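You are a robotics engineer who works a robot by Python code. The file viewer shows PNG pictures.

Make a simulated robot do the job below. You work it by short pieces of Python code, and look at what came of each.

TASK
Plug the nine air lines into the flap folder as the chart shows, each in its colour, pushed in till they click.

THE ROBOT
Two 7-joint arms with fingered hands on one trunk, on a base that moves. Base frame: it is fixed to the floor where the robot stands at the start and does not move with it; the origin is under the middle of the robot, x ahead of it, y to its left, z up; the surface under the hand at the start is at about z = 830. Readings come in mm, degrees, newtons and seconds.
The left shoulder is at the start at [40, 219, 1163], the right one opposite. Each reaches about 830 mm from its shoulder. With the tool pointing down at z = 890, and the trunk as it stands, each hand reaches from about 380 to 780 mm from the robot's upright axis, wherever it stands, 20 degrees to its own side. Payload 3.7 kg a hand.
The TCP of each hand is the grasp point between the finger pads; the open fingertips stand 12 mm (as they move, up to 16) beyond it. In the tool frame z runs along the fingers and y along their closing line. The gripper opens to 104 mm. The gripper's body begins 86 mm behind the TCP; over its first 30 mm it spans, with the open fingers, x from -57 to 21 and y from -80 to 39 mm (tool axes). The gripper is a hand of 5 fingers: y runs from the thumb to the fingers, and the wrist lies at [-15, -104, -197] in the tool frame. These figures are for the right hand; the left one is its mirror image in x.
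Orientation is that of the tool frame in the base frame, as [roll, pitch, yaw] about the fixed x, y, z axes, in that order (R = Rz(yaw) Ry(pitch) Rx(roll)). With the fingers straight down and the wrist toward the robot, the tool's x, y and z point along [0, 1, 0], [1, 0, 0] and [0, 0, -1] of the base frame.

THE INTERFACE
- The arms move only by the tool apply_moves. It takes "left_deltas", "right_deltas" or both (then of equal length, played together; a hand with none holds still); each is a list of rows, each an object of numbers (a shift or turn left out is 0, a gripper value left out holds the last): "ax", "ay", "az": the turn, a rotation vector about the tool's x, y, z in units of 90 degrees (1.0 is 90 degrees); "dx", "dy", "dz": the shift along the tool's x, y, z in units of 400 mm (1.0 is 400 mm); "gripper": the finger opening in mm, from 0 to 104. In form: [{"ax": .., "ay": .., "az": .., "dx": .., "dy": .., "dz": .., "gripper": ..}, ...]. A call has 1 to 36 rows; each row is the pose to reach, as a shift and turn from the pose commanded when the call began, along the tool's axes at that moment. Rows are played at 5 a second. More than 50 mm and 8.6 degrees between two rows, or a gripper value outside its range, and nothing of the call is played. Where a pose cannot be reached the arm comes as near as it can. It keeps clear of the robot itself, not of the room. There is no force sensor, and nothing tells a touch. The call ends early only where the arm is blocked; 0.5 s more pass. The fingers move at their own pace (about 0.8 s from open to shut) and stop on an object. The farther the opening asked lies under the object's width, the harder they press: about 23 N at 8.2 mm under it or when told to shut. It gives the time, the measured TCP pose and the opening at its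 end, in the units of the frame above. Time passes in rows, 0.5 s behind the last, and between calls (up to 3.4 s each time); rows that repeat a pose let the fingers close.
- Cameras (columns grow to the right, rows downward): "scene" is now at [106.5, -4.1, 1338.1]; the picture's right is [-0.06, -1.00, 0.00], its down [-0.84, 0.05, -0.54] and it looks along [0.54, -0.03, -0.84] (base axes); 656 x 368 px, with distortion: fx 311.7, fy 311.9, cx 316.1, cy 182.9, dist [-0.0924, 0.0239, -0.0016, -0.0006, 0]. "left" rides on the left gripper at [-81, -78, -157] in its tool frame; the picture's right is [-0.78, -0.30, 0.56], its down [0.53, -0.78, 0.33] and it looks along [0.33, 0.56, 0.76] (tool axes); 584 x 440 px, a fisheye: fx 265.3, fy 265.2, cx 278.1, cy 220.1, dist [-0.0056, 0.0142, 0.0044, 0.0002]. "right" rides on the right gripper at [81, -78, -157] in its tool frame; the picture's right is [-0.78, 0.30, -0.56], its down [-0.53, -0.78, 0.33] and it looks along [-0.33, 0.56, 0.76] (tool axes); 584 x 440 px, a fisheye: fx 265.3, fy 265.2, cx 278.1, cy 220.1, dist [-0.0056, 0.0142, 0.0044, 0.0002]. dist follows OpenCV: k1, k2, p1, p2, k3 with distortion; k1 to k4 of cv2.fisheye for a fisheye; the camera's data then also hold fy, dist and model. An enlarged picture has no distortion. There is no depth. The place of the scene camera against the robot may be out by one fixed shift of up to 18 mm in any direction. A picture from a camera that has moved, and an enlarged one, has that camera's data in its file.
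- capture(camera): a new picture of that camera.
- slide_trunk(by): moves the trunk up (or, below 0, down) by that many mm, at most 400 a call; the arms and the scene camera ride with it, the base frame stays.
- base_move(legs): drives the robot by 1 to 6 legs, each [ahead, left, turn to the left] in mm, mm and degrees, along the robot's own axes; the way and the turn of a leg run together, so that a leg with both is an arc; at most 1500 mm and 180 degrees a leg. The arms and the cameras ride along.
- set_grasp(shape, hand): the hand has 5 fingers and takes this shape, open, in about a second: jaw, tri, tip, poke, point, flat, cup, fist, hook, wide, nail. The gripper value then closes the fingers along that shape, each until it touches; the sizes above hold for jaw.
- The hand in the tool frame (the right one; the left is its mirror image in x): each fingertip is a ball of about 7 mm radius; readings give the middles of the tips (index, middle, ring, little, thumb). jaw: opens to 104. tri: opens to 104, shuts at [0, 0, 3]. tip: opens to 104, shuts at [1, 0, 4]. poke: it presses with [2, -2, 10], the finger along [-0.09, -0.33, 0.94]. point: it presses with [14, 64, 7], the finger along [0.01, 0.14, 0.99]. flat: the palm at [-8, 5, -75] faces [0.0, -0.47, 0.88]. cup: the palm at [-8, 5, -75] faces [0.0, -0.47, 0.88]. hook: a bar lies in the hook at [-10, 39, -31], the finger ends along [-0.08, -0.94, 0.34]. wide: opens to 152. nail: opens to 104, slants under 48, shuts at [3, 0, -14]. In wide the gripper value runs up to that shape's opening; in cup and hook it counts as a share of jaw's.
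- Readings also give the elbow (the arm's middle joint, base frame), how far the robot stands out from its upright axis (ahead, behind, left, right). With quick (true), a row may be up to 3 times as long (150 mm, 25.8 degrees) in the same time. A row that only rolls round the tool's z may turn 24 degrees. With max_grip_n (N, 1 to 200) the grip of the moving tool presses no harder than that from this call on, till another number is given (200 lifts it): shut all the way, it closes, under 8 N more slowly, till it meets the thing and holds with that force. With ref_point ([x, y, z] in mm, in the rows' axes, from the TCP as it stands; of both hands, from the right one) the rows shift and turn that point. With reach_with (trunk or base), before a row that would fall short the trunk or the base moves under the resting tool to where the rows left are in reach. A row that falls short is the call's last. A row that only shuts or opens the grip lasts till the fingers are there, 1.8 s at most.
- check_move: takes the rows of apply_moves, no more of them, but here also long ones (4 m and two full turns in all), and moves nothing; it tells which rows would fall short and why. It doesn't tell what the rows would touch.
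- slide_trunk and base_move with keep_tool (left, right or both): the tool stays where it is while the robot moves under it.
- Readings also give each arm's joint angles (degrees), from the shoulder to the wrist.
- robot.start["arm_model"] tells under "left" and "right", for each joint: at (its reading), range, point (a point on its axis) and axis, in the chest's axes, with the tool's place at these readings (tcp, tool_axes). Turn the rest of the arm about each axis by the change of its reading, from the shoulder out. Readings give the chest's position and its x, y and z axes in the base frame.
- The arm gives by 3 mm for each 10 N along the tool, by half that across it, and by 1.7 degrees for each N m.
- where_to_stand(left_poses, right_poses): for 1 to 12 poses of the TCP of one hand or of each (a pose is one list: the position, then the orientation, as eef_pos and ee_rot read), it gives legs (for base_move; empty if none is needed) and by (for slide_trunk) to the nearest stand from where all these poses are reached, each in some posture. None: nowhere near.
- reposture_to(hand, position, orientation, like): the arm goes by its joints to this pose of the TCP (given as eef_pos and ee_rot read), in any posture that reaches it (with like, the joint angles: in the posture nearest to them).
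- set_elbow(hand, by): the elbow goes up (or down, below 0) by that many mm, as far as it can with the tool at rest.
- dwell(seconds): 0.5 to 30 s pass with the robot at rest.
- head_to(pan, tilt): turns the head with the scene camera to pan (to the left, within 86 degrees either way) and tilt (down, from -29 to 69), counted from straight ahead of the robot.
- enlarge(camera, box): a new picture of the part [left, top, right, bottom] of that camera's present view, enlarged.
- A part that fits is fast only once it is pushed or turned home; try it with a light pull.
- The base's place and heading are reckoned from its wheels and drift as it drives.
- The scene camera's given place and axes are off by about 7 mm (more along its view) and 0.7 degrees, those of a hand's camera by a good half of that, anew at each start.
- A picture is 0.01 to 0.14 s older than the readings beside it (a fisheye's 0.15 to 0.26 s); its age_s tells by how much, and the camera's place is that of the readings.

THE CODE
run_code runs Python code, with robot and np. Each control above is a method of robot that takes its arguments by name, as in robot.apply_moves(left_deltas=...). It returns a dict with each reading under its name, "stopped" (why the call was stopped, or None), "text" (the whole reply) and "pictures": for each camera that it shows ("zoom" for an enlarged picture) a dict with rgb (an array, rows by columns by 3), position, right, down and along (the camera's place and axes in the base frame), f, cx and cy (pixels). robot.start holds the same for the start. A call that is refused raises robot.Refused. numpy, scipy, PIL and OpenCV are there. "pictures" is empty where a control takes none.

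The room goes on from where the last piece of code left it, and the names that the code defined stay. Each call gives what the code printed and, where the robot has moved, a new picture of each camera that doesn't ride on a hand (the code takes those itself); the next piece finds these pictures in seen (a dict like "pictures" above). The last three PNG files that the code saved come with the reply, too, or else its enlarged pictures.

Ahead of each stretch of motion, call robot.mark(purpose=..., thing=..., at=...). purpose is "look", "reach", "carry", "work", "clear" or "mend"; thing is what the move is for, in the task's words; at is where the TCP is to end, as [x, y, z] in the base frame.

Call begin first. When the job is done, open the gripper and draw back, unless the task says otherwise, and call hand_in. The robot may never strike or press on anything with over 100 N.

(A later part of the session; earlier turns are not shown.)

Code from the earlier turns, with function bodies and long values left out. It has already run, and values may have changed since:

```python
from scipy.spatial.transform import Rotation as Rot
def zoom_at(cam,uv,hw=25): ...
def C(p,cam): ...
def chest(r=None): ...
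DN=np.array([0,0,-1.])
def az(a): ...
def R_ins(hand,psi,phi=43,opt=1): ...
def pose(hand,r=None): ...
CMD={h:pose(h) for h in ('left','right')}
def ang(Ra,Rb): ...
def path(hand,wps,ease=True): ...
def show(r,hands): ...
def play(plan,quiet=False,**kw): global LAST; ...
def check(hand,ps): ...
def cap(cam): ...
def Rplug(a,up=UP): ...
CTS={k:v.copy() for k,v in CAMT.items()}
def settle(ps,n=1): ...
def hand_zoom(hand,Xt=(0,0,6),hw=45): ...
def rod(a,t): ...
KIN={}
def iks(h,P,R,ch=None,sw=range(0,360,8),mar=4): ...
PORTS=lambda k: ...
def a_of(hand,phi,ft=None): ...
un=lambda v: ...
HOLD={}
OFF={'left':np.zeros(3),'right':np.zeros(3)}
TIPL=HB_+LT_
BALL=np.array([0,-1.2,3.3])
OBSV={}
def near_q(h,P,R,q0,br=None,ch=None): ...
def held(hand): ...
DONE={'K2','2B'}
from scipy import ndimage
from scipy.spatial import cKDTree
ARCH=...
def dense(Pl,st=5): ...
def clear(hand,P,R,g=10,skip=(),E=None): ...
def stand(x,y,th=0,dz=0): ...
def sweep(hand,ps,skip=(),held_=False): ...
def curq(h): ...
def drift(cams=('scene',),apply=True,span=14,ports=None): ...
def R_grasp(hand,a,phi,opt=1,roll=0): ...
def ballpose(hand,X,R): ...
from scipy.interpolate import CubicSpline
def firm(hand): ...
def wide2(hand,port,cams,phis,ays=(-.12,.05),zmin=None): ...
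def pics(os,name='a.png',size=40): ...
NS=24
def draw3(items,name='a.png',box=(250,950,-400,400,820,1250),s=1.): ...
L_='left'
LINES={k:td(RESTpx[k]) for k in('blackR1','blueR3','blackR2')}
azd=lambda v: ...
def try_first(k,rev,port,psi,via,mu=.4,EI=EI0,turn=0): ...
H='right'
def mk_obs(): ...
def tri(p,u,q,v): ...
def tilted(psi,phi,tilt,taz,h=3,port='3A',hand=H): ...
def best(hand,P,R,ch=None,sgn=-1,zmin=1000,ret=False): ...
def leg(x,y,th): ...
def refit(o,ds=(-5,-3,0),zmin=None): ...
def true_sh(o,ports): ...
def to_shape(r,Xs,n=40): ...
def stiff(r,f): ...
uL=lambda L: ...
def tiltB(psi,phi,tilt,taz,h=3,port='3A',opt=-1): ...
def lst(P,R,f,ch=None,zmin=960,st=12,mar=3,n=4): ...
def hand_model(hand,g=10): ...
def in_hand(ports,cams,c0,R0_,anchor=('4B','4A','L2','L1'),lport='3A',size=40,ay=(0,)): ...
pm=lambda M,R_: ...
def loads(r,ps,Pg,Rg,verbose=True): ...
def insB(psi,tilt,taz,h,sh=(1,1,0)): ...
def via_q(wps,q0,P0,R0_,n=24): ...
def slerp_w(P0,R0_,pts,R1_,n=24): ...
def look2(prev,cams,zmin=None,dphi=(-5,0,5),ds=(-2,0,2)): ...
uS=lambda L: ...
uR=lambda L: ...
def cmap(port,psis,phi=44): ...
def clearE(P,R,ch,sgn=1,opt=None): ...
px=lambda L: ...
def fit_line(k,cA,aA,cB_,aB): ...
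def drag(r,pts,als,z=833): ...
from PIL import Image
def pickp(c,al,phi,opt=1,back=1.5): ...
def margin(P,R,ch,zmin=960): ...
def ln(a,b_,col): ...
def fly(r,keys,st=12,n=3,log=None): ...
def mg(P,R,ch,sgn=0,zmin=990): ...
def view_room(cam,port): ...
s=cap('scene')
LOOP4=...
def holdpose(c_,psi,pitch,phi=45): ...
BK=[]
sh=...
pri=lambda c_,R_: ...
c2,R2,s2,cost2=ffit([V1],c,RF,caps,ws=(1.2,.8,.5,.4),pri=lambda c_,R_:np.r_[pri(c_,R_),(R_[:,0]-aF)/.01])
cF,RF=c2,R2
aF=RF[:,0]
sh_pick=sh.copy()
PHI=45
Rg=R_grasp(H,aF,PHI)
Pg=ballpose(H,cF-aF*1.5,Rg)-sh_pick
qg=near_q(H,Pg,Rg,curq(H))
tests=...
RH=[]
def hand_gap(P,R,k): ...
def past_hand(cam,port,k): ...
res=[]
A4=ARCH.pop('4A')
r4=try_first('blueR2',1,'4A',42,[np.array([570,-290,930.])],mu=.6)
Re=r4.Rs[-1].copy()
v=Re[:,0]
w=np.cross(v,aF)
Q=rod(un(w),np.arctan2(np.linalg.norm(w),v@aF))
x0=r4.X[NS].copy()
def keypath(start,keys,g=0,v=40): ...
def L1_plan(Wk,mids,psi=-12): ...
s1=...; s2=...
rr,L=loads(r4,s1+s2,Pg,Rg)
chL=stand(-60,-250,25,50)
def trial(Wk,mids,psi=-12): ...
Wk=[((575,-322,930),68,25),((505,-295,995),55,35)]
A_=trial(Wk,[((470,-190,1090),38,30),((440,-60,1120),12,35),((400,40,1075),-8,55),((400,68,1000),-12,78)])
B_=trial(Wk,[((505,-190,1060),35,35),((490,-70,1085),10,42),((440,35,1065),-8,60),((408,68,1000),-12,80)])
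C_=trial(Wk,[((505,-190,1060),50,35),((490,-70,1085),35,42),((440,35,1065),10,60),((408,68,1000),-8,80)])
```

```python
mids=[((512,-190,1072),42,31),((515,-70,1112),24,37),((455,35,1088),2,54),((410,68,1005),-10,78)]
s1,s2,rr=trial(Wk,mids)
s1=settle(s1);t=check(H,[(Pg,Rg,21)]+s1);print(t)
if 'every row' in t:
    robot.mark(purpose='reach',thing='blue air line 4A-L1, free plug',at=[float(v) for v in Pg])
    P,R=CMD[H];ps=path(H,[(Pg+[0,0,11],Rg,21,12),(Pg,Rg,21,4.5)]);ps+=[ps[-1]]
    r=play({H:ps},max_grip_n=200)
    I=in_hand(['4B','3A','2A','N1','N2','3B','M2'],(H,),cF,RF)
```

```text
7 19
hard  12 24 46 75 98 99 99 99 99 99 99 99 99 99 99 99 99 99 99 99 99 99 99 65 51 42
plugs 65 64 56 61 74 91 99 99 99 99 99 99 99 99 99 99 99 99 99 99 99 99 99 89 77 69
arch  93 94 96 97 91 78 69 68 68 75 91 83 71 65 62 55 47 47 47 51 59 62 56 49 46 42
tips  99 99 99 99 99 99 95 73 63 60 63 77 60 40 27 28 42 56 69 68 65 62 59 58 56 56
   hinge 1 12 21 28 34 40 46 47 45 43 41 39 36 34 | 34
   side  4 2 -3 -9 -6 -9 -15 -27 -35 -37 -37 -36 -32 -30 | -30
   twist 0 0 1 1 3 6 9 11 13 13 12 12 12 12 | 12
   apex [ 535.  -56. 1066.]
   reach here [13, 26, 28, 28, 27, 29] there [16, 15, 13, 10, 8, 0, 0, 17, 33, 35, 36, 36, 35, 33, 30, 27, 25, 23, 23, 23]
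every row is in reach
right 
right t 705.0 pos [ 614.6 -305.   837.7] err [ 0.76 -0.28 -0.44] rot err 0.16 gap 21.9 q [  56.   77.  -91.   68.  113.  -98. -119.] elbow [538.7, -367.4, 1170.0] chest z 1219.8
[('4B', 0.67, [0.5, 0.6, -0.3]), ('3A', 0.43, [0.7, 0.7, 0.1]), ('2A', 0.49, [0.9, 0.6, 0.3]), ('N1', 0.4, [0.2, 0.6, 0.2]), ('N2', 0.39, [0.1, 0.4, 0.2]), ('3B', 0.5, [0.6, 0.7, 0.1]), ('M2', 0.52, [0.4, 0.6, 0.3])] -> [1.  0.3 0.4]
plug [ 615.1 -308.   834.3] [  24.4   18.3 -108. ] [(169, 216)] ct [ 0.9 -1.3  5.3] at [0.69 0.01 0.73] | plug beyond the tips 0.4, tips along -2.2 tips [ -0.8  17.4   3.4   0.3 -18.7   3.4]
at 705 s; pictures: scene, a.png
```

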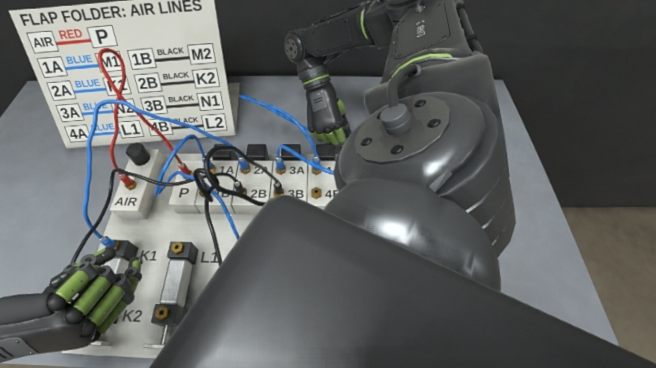

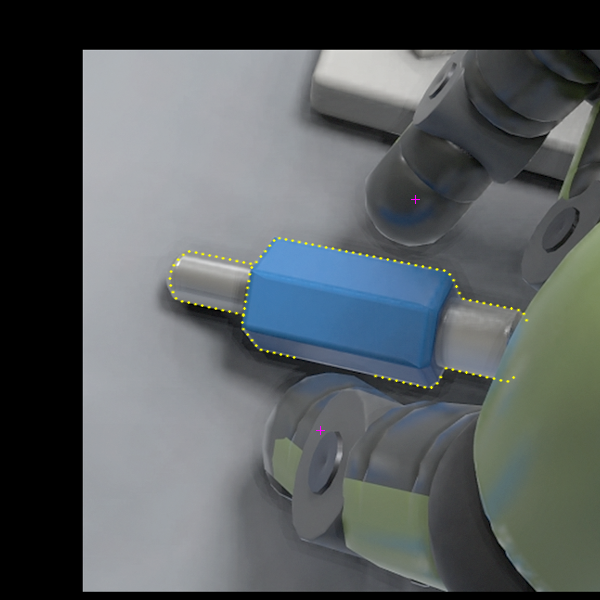

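```python
SL=(-35,-240,27);chL=stand(*SL,50)
mids=[((505,-190,1070),40,33),((510,-70,1112),23,38),((455,35,1088),2,54),((410,68,1005),-10,78)]
s1,s2=L1_plan(Wk,mids);s1=settle(s1);print([int(mg(P,R,chL,-1)[0]) for P,R,g in s1[-1:]+s2]);sweep(H,s2,held_=True)
for t in (0,.25,.5,.75,1):
    ch=stand(70+(SL[0]-70)*t,-111+(SL[1]+111)*t,49.5+(SL[2]-49.5)*t,50);print(int(mg(*s1[-1][:2],ch,-1)[0]),end=' ')
PLo=np.array([295,235,1005.]);RLo=R_ins(L_,-14,20);lps=path(L_,[(np.array([305,150,1040.]),R_ins(L_,-22,20),22,30),(PLo,RLo,22,30)]);sweep(L_,lps);tl=check(L_,lps);print(tl,len(lps),len(s1),view_room(PLo+RLo@CTS[L_],'L1'),[int(hand_gap(PLo,RLo,k)) for k in range(3)],len(iks(L_,PLo,RLo,chL)))
if 'every row' in tl:
    play({H:[(Pg,Rg,0),(Pg,Rg,0)]},max_grip_n=200)
    if firm(H):
        robot.mark(purpose='carry',thing='blue air line, second plug to port L1',at=[float(v) for v in s2[-1][0]])
        play({H:s1[:2]},quiet=True)
        if firm(H):
            r=play({H:s1[2:],L_:lps});print(firm(H))
P,R=CMD[H];z=hand_zoom(H,(0,0,6),45);Image.fromarray(z['rgb']).save('a.png')
Image.fromarray(np.hstack([cap('left')['rgb'],cap('right')['rgb']])).resize((1752,660)).save('b.png')
```

```text
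[22, 20, 20, 21, 22, 23, 27, 33, 38, 44, 43, 42, 40, 37, 34, 30, 28, 26, 26, 26]
hard  99 99 99 99 99 99 99 99 99 99 99 99 99 99 99 99 65 51 42
plugs 99 99 99 99 99 99 99 99 99 99 99 99 99 99 99 99 89 77 69
arch  66 64 71 88 81 69 62 59 53 46 47 48 52 59 62 56 49 46 42
tips  71 59 54 58 74 59 38 24 26 42 57 70 68 65 62 59 58 56 56
28 27 25 22 22 hard  99 99 99 99 99 99
plugs 99 99 99 99 99 92
arch  96 88 87 82 85 81
tips  99 88 80 69 68 67
every row is in reach
left  6 8 32.16755591768828 [113, 125, 85] 25
right t 706.5 pos [ 614.1 -303.7  839.9] err [0.26 1.02 1.76] rot err 0.16 gap 5.7 q [  56.   77.  -91.   68.  113.  -98. -119.] elbow [538.7, -367.4, 1170.0] chest z 1220.6
tips [ 0.9  7.4  3.3  1.1 -4.4  0.9]
at 706 s; pictures: scene, a.png, b.png
```

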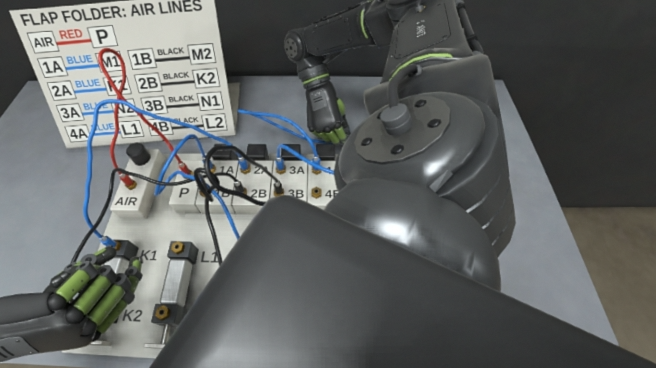

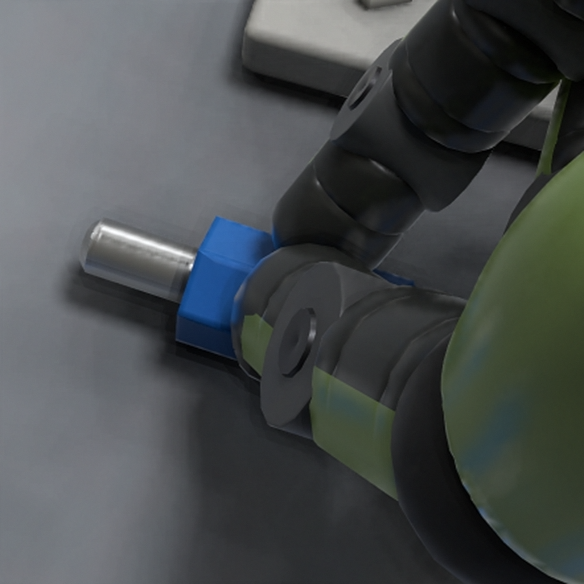

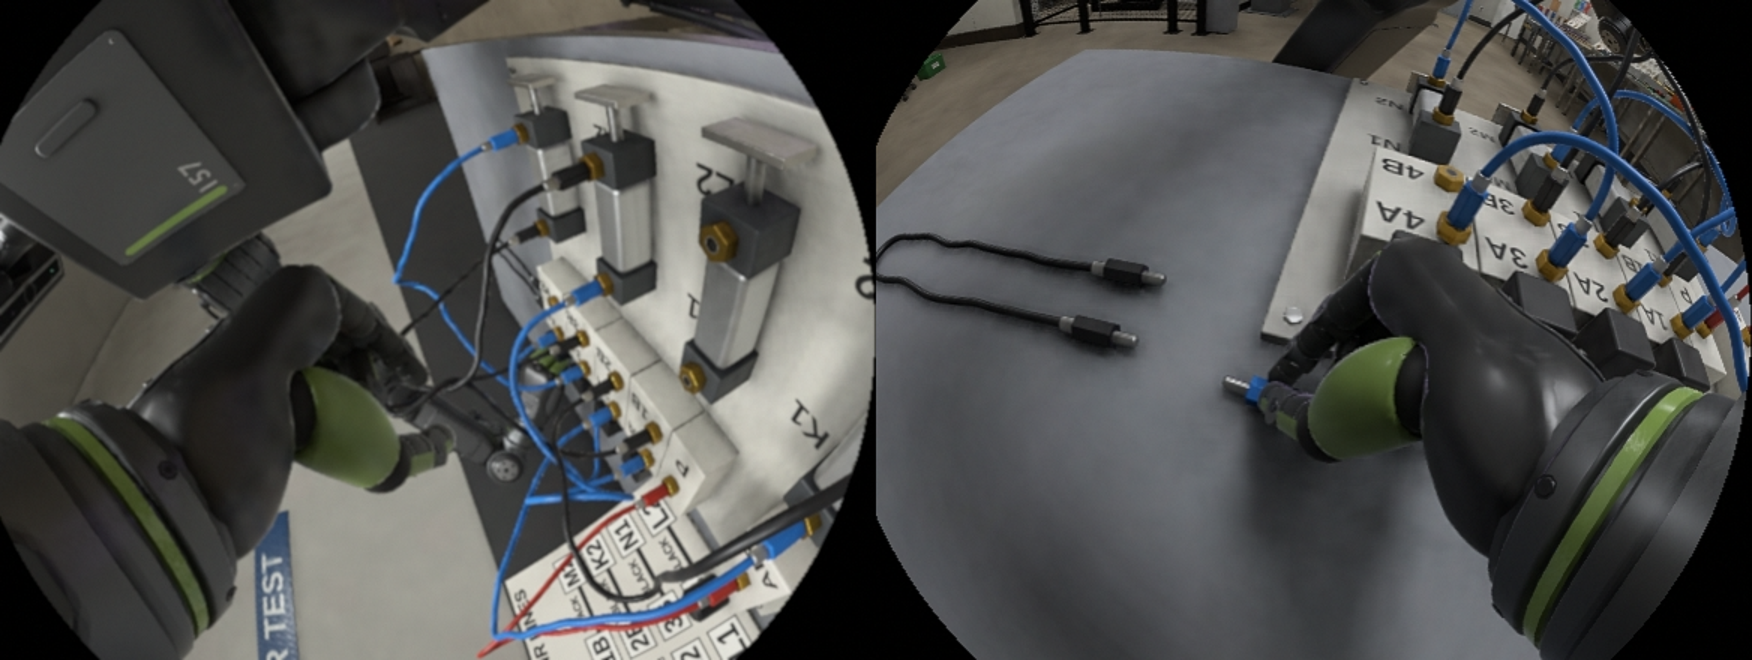

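```python
I0=in_hand(['4B','3A','2A','N1','N2','3B','M2'],(H,),np.array([615,-308,829.]),Rplug(az(-108)));im0=np.array(Image.open('a.png'))
robot.mark(purpose='mend',thing='blue air line free plug that the pinch closed over',at=[float(v) for v in Pg-[0,0,2]])
r=play({H:[(Pg+[0,0,1],Rg,21),(Pg+[0,0,1],Rg,21),(Pg,Rg,21)]})
I=in_hand(['4B','3A','2A','N1','N2','3B','M2'],(H,),cF,RF)
Image.fromarray(np.hstack([im0,np.array(Image.open('a.png'))])).save('a.png')
```

```text
[('4B', 0.7, [-0.4, 1.1, 1.8]), ('3A', 0.43, [0.0, 1.4, 1.9]), ('2A', 0.44, [0.4, 1.3, 2.2]), ('N1', 0.37, [-0.4, 1.0, 2.4]), ('N2', 0.4, [-0.4, 0.8, 2.5]), ('3B', 0.53, [-0.1, 1.3, 2.1]), ('M2', 0.5, [0.0, 1.1, 2.6])] -> [0.6 0.6 2.5]
plug [ 614.5 -306.5  829.5] [  31.6    0.4 -106.5] [(95, 117)] ct [-3.3 -0.7 10.8] at [ 0.88 -0.01  0.48] | plug beyond the tips 9.7, tips along -0.4 tips [ 0.9  7.4  3.3  1.1 -4.4  0.9]
right t 707.6 pos [ 613.9 -305.1  840.2] err [ 0.06 -0.38  2.06] rot err 0.16 gap 21.5 q [  56.   77.  -91.   68.  113.  -98. -119.] elbow [539.9, -370.1, 1170.2] chest z 1220.0
[('4B', 0.68, [-0.1, 0.2, 0.4]), ('3A', 0.44, [0.2, 0.6, 0.6]), ('2A', 0.46, [0.5, 0.7, 0.9]), ('N1', 0.39, [-0.3, 0.0, 0.9]), ('N2', 0.4, [-0.4, -0.2, 1.1]), ('3B', 0.52, [0.1, 0.5, 0.7]), ('M2', 0.5, [-0.1, 0.4, 1.1])] -> [ 0.8 -0.3  1.2]
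plug [ 615.4 -310.   834.3] [  17.8   19.2 -109.4] [(172, 211)] ct [ 1.6 -2.2  6.6] at [0.67 0.04 0.74] | plug beyond the tips 0.9, tips along -3.3 tips [  0.1  17.6   4.5  -0.1 -19.3   2.6]
at 708 s; pictures: scene, a.png
```

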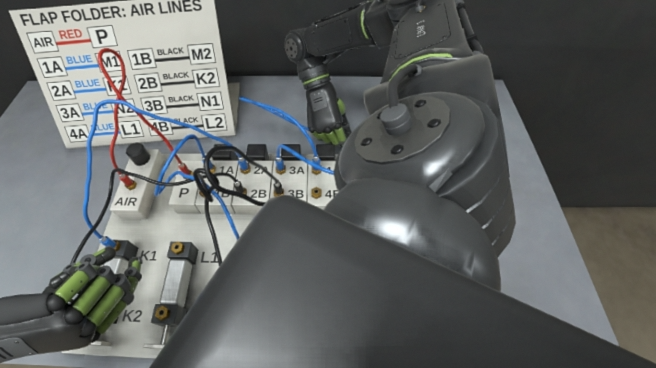

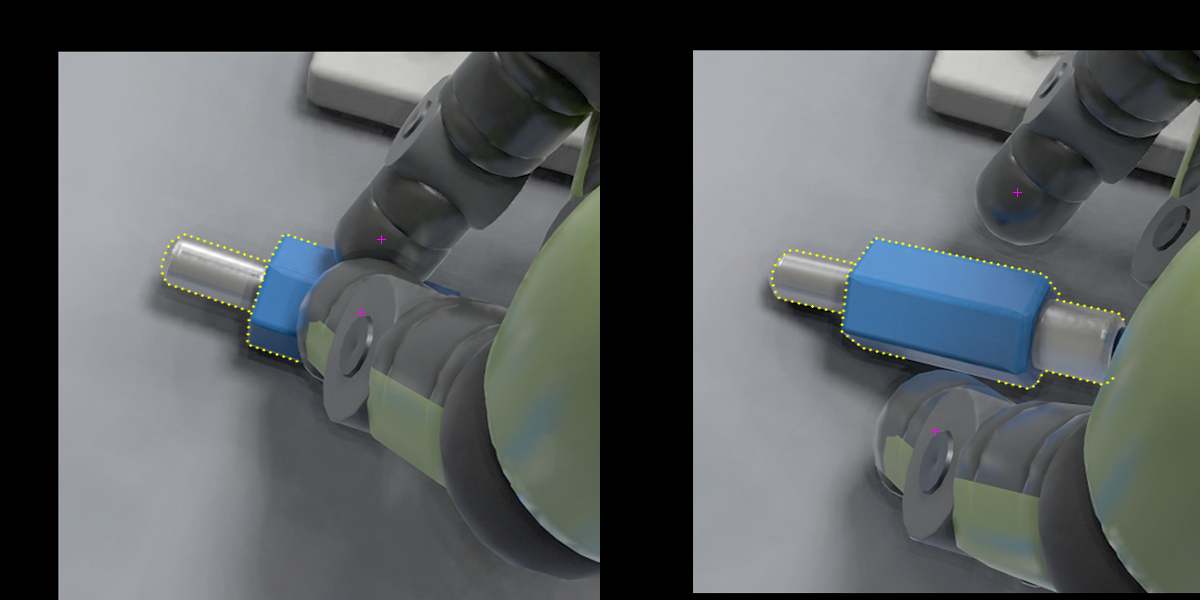

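```python
P,R=CMD[H];at=I['at'];n_=un(np.cross(at,[0,1,0]));n_*=np.sign(n_[2]);print(n_)
Pg=P+R@(n_*2.9+at*1.2+np.array([0,-.8,0]));print(Pg)
r=play({H:[(Pg,Rg,21),(Pg,Rg,21),(Pg,Rg,0),(Pg,Rg,0)]},max_grip_n=200);print(firm(H))
I=in_hand(['4B','3A','2A','N1','N2','3B','M2'],(H,),I['c'],I['Rr'])
```

```text
[-0.74  0.    0.68]
[ 614.51 -305.11  835.  ]
right t 709.9 pos [ 614.6 -306.1  836.1] err [ 0.09 -0.99  1.1 ] rot err 0.16 gap 8.0 q [  56.   77.  -91.   68.  113.  -98. -120.] elbow [539.5, -367.1, 1168.6] chest z 1220.0
tips [  2.5   8.4   3.   -2.8 -12.8   3.1]
False
[('4B', 0.69, [-0.3, -0.2, 0.2]), ('3A', 0.44, [-0.2, 0.2, 0.5]), ('2A', 0.48, [-0.1, 0.4, 0.8]), ('N1', 0.38, [-0.6, -0.5, 1.0]), ('N2', 0.39, [-0.6, -0.6, 1.1]), ('3B', 0.51, [-0.3, 0.0, 0.6]), ('M2', 0.53, [-0.5, -0.2, 1.1])] -> [ 0.5 -0.7  1.1]
plug [ 616.7 -310.2  831.1] [   0.2   19.3 -106. ] [(64, 160)] ct [ 0.9 -3.   6.1] at [ 0.67 -0.02  0.74] | plug beyond the tips 1.3, tips along -3.0 tips [  2.5   8.4   3.   -2.8 -12.8   3.1]
at 711 s; pictures: scene, a.png
```

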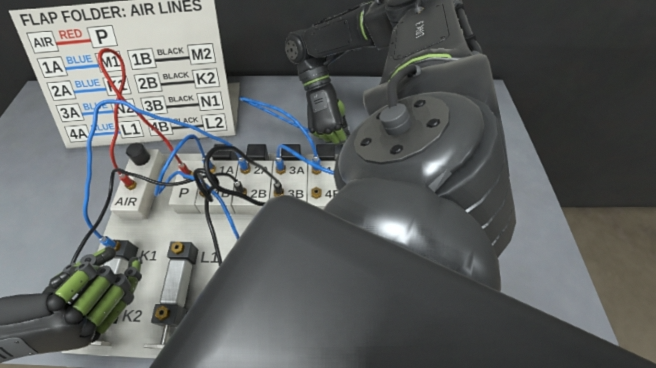

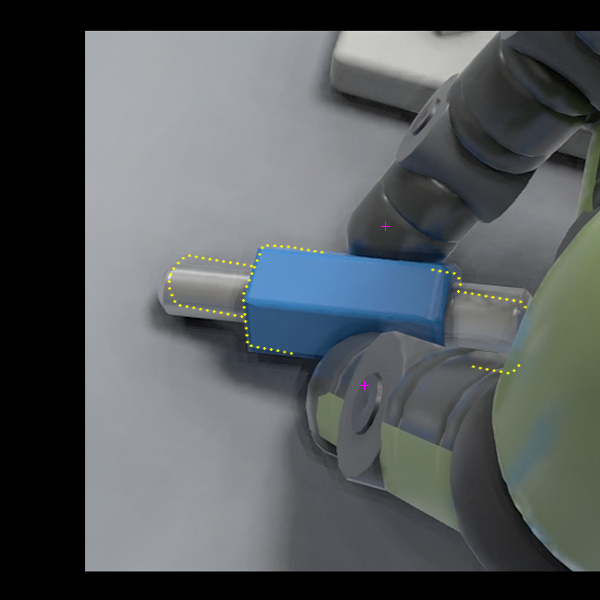

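```python
I=in_hand(['4B','3A','2A','N1','N2','3B','M2'],(H,),np.array([615.5,-310.,833.5]),Rplug(un(az(-101)*.95+DN*.3)),ay=(-.08,0,.08))
ft=I['ft'];d=ft[0]-ft[4];at=I['at'];n_=un(np.cross(at,[0,1,0]));n_*=np.sign(n_[2]);y_=np.cross(n_,at);print('tips line along',d@at,'across',d@n_,d@y_)
for i in (0,4): v=ft[i]-I['ct'];print(i,round(v@at,1),round(v@n_,1),round(v@y_,1))
```

```text
[('4B', 0.69, [-0.4, -0.2, 0.4]), ('3A', 0.44, [-0.2, 0.2, 0.6]), ('2A', 0.48, [0.0, 0.4, 0.8]), ('N1', 0.38, [-0.5, -0.4, 1.0]), ('N2', 0.39, [-0.5, -0.6, 1.1]), ('3B', 0.51, [-0.3, 0.0, 0.6]), ('M2', 0.54, [-0.5, -0.2, 1.1])] -> [ 0.4 -0.7  1.1]
plug [ 617.9 -310.2  834.6] [   1.9   18.9 -101.7] [(128, 199)] ct [ 2.2 -4.1  2.9] at [ 0.68 -0.09  0.73] | plug beyond the tips -1.8, tips along -1.7 tips [  2.5   8.4   3.   -2.8 -12.8   3.1]
tips line along 1.5428390886444356 across -3.961839359415021 21.435099170210087
0 -0.9 -0.1 12.5
4 -2.4 3.8 -8.9
at 711 s; pictures: a.png
```

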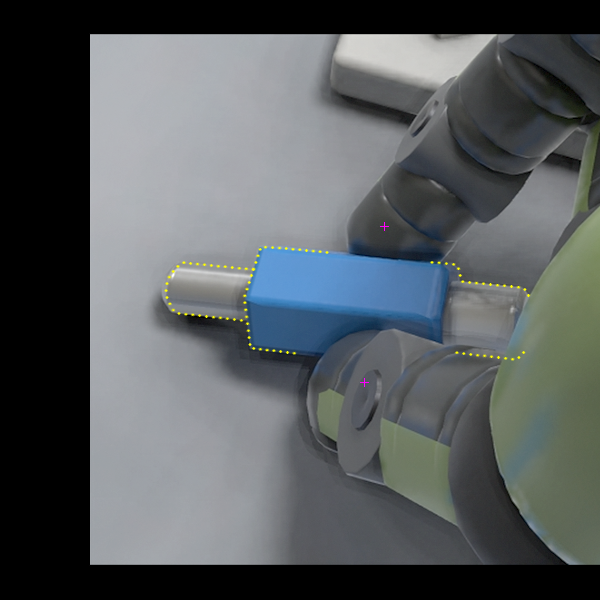

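```python
P,R=CMD[H];Pg=P+R@(n_*2.6+np.array([0,-.3,0]));print(Pg)
robot.mark(purpose='mend',thing='blue air line free plug, pinched too shallow',at=[float(v) for v in Pg])
r=play({H:[(P,Rg,21),(P,Rg,21),(Pg,Rg,21),(Pg,Rg,21)]})
def deep(I,yc=None):
    """slide the one-view fit along its ray till the plug is midway between the tips (closed) or at the table (open)"""
    d=un(I['ct']-CTS[H]);m=I['ft'][[0,4]].mean(0);at=I['at'];n_=un(np.cross(at,[0,1,0]));n_*=np.sign(n_[2]);y_=np.cross(n_,at)
    s=((m-I['ct'])@y_)/(d@y_) if yc is None else (yc-I['c'][2])/(I['R']@d)[2];ct=I['ct']+d*s
    print('   slid %.1f: ct'%s,ct.round(1),'beyond %.1f along %.1f side %.1f'%((ct-m)@n_,(m-ct)@at,(ct-m)@y_),'z %.1f'%(I['Pt']+I['R']@ct)[2],'sep %.1f'%np.linalg.norm(I['ft'][0]-I['ft'][4]));return ct
I=in_hand(['4B','3A','2A','N1','N2','3B','M2'],(H,),np.array([616,-309.,832]),RF,ay=(-.05,.05));deep(I,831.3);deep(I,834.3);
```

```text
[ 615.05 -304.39  832.54]
right t 712.1 pos [ 615.  -304.1  832.4] err [-0.05  0.29 -0.14] rot err 0.16 gap 22.7 q [  56.   76.  -91.   67.  113.  -98. -120.] elbow [540.7, -360.6, 1165.9] chest z 1220.0
[('4B', 0.61, [-0.2, 0.5, 0.9]), ('3A', 0.44, [0.4, 0.7, 0.5]), ('2A', 0.49, [0.7, 0.7, 0.7]), ('N1', 0.39, [-0.1, 0.4, 0.8]), ('N2', 0.4, [-0.2, 0.2, 0.9]), ('3B', 0.51, [0.2, 0.6, 0.5]), ('M2', 0.44, [0.0, 0.4, 1.0])] -> [ 0.8 -0.   1.1]
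plug [ 614.  -309.1  833.2] [  25.2   15.1 -106.5] [(201, 244)] ct [4.2 0.4 2.7] at [ 0.73 -0.01  0.69] | plug beyond the tips -3.7, tips along -2.6 tips [ -0.4  16.7   4.3  -0.1 -18.6   2.8]
   slid 2.1: ct [3.4 1.2 4.4] beyond -1.8 along -3.2 side 2.2 z 831.3 sep 35.3
   slid -1.2: ct [ 4.7 -0.1  1.7] beyond -4.7 along -2.3 side 0.9 z 834.3 sep 35.3
at 712 s; pictures: scene, a.png
```

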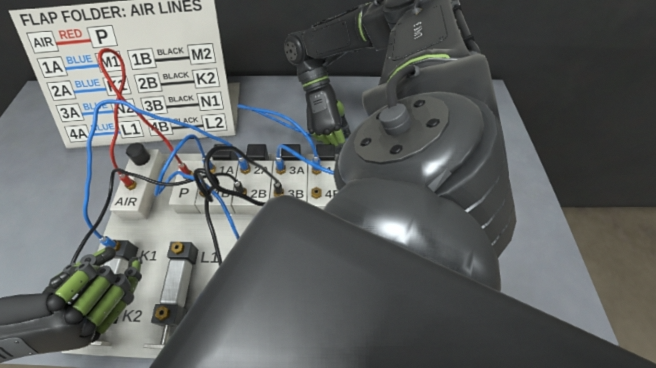

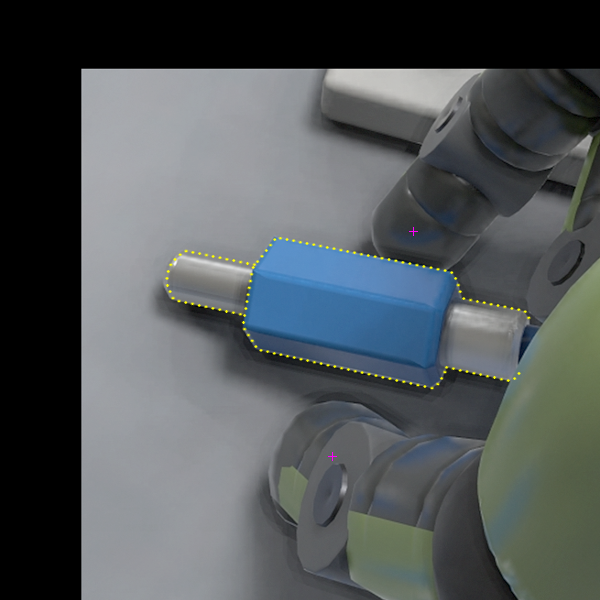

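```python
Pg=Pg+Rg@np.array([.4,1.6,.4])
r=play({H:[(Pg,Rg,21),(Pg,Rg,0),(Pg,Rg,0)]},max_grip_n=200);print(firm(H))
I=in_hand(['4B','3A','2A','N1','N2','3B','M2'],(H,),np.array([614.5,-309.,831]),I['Rr'],ay=(-.08,0,.08));ct=deep(I)
```

```text
right t 713.9 pos [ 613.  -304.8  832.9] err [-0.36 -0.36  0.52] rot err 0.16 gap 9.4 q [  56.   77.  -92.   67.  113.  -97. -119.] elbow [539.3, -361.4, 1167.6] chest z 1220.0
tips [  0.8  10.4   3.7   0.2 -12.7   3.4]
True
[('4B', 0.68, [-0.1, 0.1, 0.3]), ('3A', 0.43, [0.0, 0.4, 0.6]), ('2A', 0.49, [0.2, 0.5, 0.8]), ('N1', 0.39, [-0.3, -0.0, 0.8]), ('N2', 0.4, [-0.4, -0.3, 0.9]), ('3B', 0.5, [-0.1, 0.3, 0.6]), ('M2', 0.49, [-0.3, -0.1, 1.0])] -> [ 0.5 -0.3  1. ]
plug [ 614.8 -309.6  832.8] [   9.4   15.5 -106.3] [(150, 199)] ct [ 3.6 -2.3  2.5] at [ 0.72 -0.02  0.69] | plug beyond the tips -2.9, tips along -1.6 tips [  0.8  10.4   3.7   0.2 -12.7   3.4]
   slid 2.9: ct [ 2.4 -1.2  4.9] beyond -0.3 along -2.4 side -0.0 z 830.1 sep 23.1
at 714 s; pictures: scene, a.png
```

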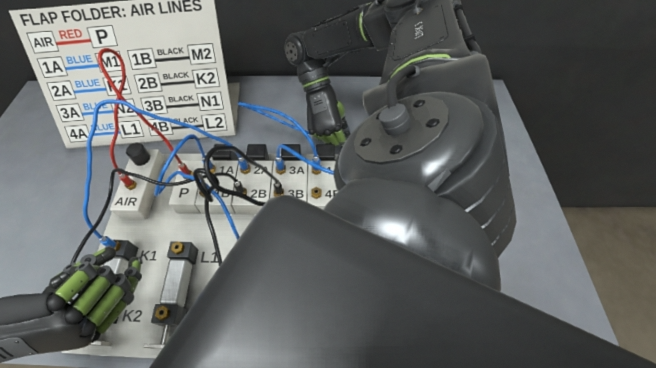

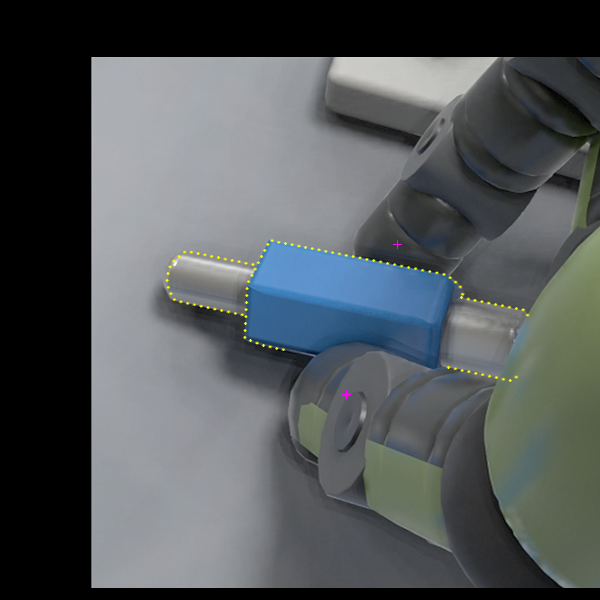

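```python
HOLD[H]=(ct,I['at']);s1,s2=L1_plan(Wk,mids);s1=settle(s1);t=check(H,s1);print(t)
if 'every row' in t and 'every row' in tl:
    robot.mark(purpose='carry',thing='blue air line, second plug to port L1',at=[float(v) for v in s2[-1][0]])
    play({H:s1[:2]},quiet=True)
    if firm(H):
        r=play({H:s1[2:],L_:lps});print(firm(H))
        P,R=CMD[H];I=in_hand(['4B','N1','N2'],(H,),P+R@ct,Rplug(R@HOLD[H][1],R[:,1]),ay=(-.08,0,.08));ct2=deep(I)
Image.fromarray(np.hstack([cap('left')['rgb'],cap('right')['rgb']])).resize((1752,660)).save('b.png')
```

```text
every row is in reach
right 
tips [  0.8  10.4   3.7   0.2 -12.7   3.4]
right t 717.2 pos [ 504.1 -294.1  999.5] err [-0.95 -1.26  0.39] rot err 0.10 gap 8.4 q [ 71. 117. -85. 114. 128. -92. -99.] elbow [404.1, -502.9, 1263.5] chest z 1219.6
left t 717.2 pos [ 293.1  238.3 1006.5] err [-1.9  3.3  1.5] rot err 0.21 gap 23.7 q [ 39.  48. -46. 104. -53.  65.  30.] elbow [-140.8, 322.9, 1052.9] chest z 1219.6
tips [  0.8  10.4   3.7   0.2 -12.7   3.4]
True
[('4B', 0.61, [1.1, -0.4, -0.5]), ('N1', 0.4, [0.8, -0.2, -0.7]), ('N2', 0.4, [0.6, -0.1, -0.7])] -> [ 0.9 -0.3 -0.5]
plug [ 504.9 -296.7  993.9] [   9.9   27.4 -120.5] [(155, 200)] ct [ 2.6 -1.2  5.2] at [ 0.79 -0.07  0.61] | plug beyond the tips 0.0, tips along -2.7 tips [  0.8  10.4   3.7   0.2 -12.7   3.4]
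   slid -0.4: ct [ 2.8 -1.3  4.9] beyond -0.4 along -2.7 side -0.0 z 994.3 sep 23.1
at 718 s; pictures: scene, a.png, b.png
```

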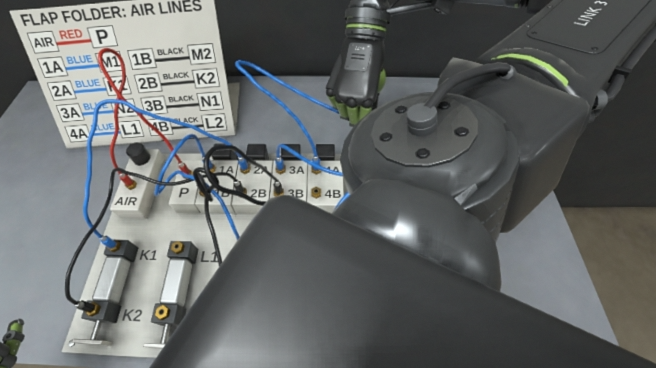

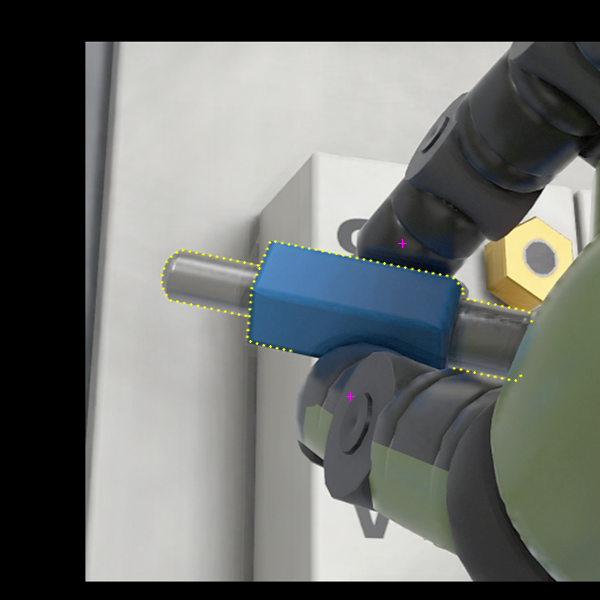

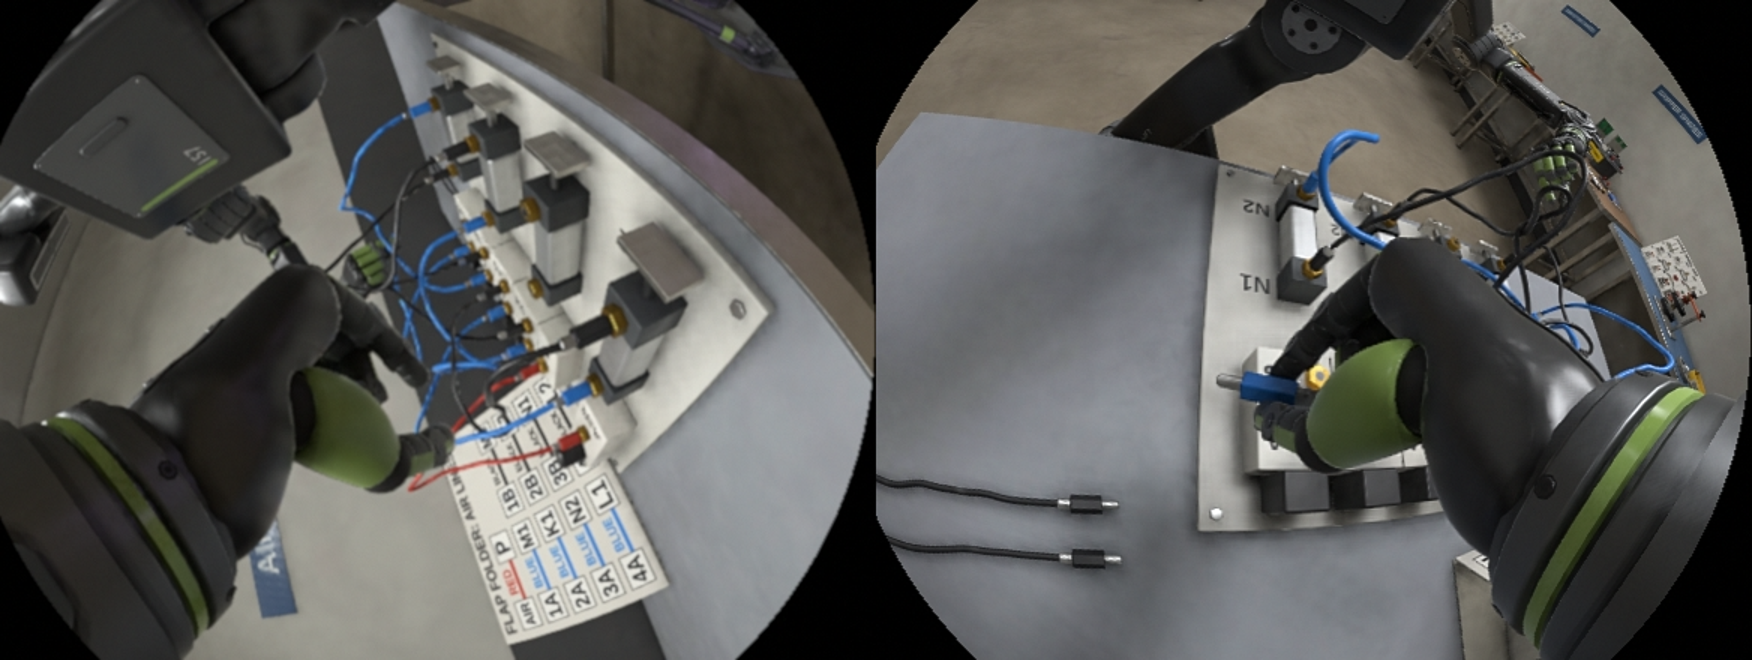

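```python
pre={h:pose(h) for h in CMD};preC={h:CMD[h] for h in CMD}
lg=leg(*SL);print(lg)
r=robot.base_move(legs=[lg],keep_tool='both');LAST=r;print(r['robot x, y, heading'],r['stopped']);show(r,['left','right'])
r=robot.head_to(pan=-12,tilt=55);LAST=r;print(firm(H))
for h in CMD: CMD[h]=pose(h)
for cam in ('right','left','scene'): drift((cam,),apply=False,ports=['4B','L1','L2'] ,span=20)
P,R=CMD[H];I=in_hand(['4B'],(H,),P+R@ct2,Rplug(R@I['at'],R[:,1]),ay=(-.08,0,.08));ct2=deep(I)
```

```text
[-160.08465430025018, -36.4332405192575, -22.5]
[-38.0, -242.8, 27.0] None
left t 721.6 pos [ 290.2  239.2 1004.2] err [-4.8  4.2 -0.8] rot err 0.25 gap 23.7 q [ 34.  62. -33.  81. -40.  73.  17.] elbow [-131.7, 265.4, 1097.3] chest z 1218.5
right t 721.6 pos [ 503.9 -292.1 1000.5] err [-1.15  0.74  1.39] rot err 0.54 gap 8.5 q [  79.   48.  -76.   68.  118. -106.  -89.] elbow [398.6, -513.2, 1181.4] chest z 1218.5
tips [  0.8  10.4   3.7  -1.3 -13.2   2.8]
True
drift [-2.34  1.78  0.32  0.26] {'4Br': np.float64(0.2), 'L2r': np.float64(0.4)}
drift [-2.42 -0.76 -0.03  0.45] {'L1l': np.float64(0.1), 'L2l': np.float64(0.0)}
drift [-1.    2.5   0.01  0.11] {'L1s': np.float64(0.0), 'L2s': np.float64(0.0)}
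[('4B', 0.64, [2.4, -0.3, -0.8])] -> [ 2.  -0.2 -0.7]
plug [ 505.1 -295.3  994.6] [   9.3   27.2 -119.4] [(159, 206)] ct [ 2.6 -1.6  4.6] at [ 0.79 -0.08  0.61] | plug beyond the tips -0.6, tips along -3.1 tips [  0.8  10.4   3.7  -1.3 -13.2   2.8]
   slid -0.2: ct [ 2.6 -1.7  4.5] beyond -0.8 along -3.1 side 0.0 z 994.8 sep 23.7
at 723 s; pictures: scene, a.png
```

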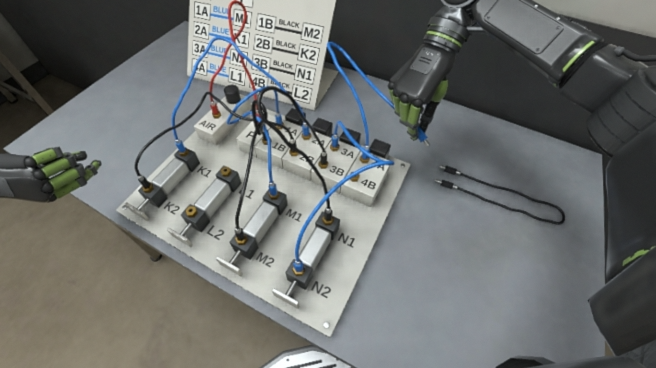

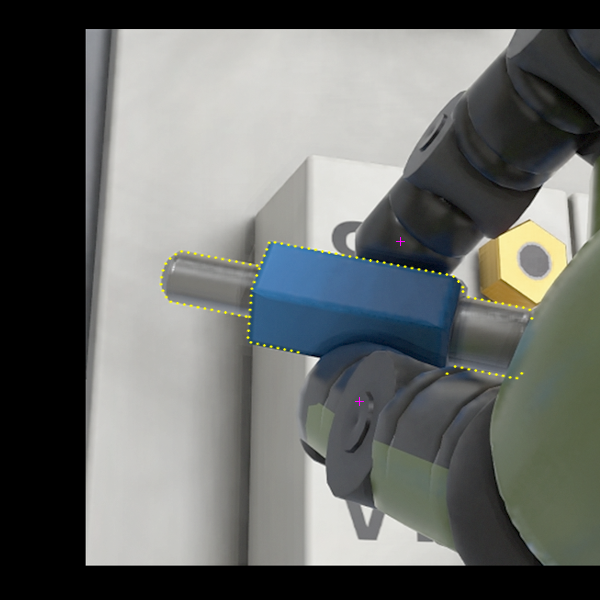

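```python
T=drift(('right','scene'),apply=True,ports=['4B','L1','L2'],span=20);OFF['left']=np.array([.7,3.,0])
LINES['blackR1']=np.array([T(np.r_[p[:2],830.]) for p in LINES['blackR1']])[:,:2];BKc=[T(b_[0]) for b_ in BK];obsA=mk_obs()
s2c=cap('scene');pa=C(s,'scene');pb=C(s2c,'scene')
print('apex',tri(pa,(237,65),pb,(330,46)))
print('chart right edge',tri(pa,(234,134),pb,(314,109)),tri(pa,(213,1),pb,(335,1)) )
Image.fromarray(zoom_at('scene',(350,90),90)['rgb']).save('a.png')
PHL=36
def L1_leg(start,psi=-12):
    Pe,Re_=holdpose(PORTS('L1')+[0,0,13+TIPL],psi,90,PHL);Pe=Pe-Re_@(ct2-BALL-a_of(H,PHL)*1.5)
    return keypath(start,[holdpose(*k) for k in mids]+[(Pe+[-5,2,22],Re_)])+[(Pe+[-2,1,9],Re_,0),(Pe,Re_,0),(Pe,Re_,0)]
HOLD[H]=(ct2,I['at']);s2=L1_leg(CMD[H]);t=check(H,s2);print(len(s2),t);sweep(H,s2,held_=True)
print([int(mg(P,R,chest(),-1)[0]) for P,R,g in s2])
```

```text
drift [-1.81  1.63  0.84  0.14] {'4Br': np.float64(0.3), 'L2r': np.float64(0.7), 'L1s': np.float64(0.4), 'L2s': np.float64(0.5)}
apex (array([ 621.89, -100.17, 1069.07]), np.float64(0.8727749807535292))
chart right edge (array([668.04, -53.73, 859.87]), np.float64(1.9807361691186531)) (array([ 814.98,  -68.67, 1074.8 ]), np.float64(16.961847806657293))
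21 every row is in reach
right 
hard  99 99 99 99 99 99 99 99 99 99 99 99 99 99 99 99 83 65 52 42 42
plugs 99 99 99 99 99 99 99 99 99 99 99 99 99 99 99 99 99 76 67 60 60
arch  67 65 73 90 81 69 62 61 52 46 45 45 50 58 60 57 54 52 49 43 43
tips  72 60 58 63 78 61 39 24 25 42 58 70 65 61 60 58 58 58 56 56 56
[20, 21, 22, 22, 24, 29, 33, 39, 45, 44, 42, 39, 36, 33, 30, 27, 25, 23, 23, 24, 24]
at 723 s; pictures: scene, a.png
```

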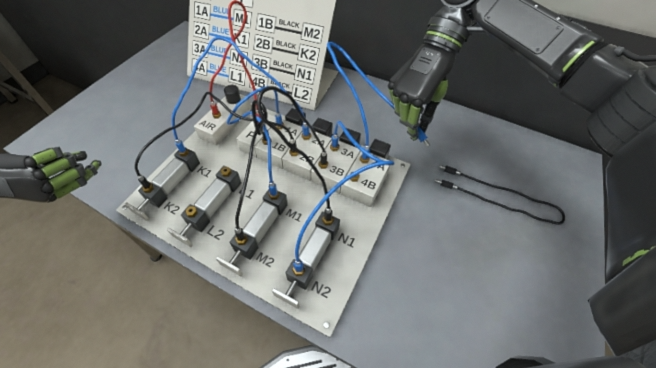

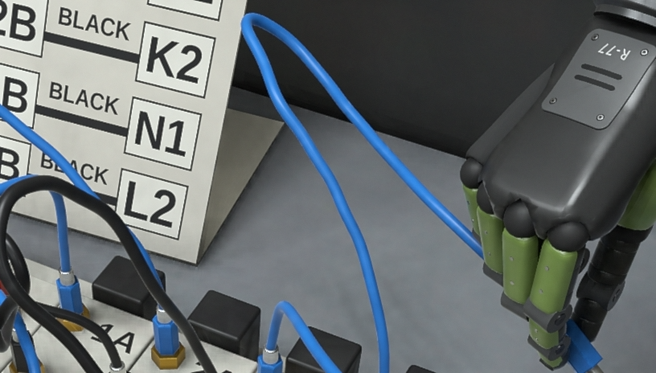

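```python
robot.mark(purpose='carry',thing='blue air line, second plug to port L1',at=[float(v) for v in s2[-1][0]])
r=play({H:s2});OBSV['scene']=cap('scene');OBSV['left']=cap('left');print(firm(H))
if held(H):
    o=wide2(H,'L1',('right','left'),(10,20,30,40),ays=(-.25,-.08,.1));pics([o])
Image.fromarray(np.hstack([cap('left')['rgb'],cap('right')['rgb']])).resize((1752,660)).save('b.png')
```

```text
right t 728.7 pos [414.2  68.  929. ] err [ 1.18 -1.42 -0.23] rot err 0.10 gap 8.4 q [  82.   -2. -112.   89.   18.  -80.   43.] elbow [365.2, -249.6, 1168.7] chest z 1218.9
tips [  2.1  10.5   3.8   0.2 -13.2   2.8]
True
t 728.7 tip [-5.2  1.4 14.9] uv -5.3 0.3 tilt 16.0 phi 20.0 axis [-0.27  0.04 -0.96] ct [ 3.  -0.2  5.8] [(109, 201), (57, 77)] [0.39 0.69] [ 1.  -1.   1.9] [  2.1  10.5   3.8   0.2 -13.2   2.8]
at 731 s; pictures: scene, a.png, b.png
```

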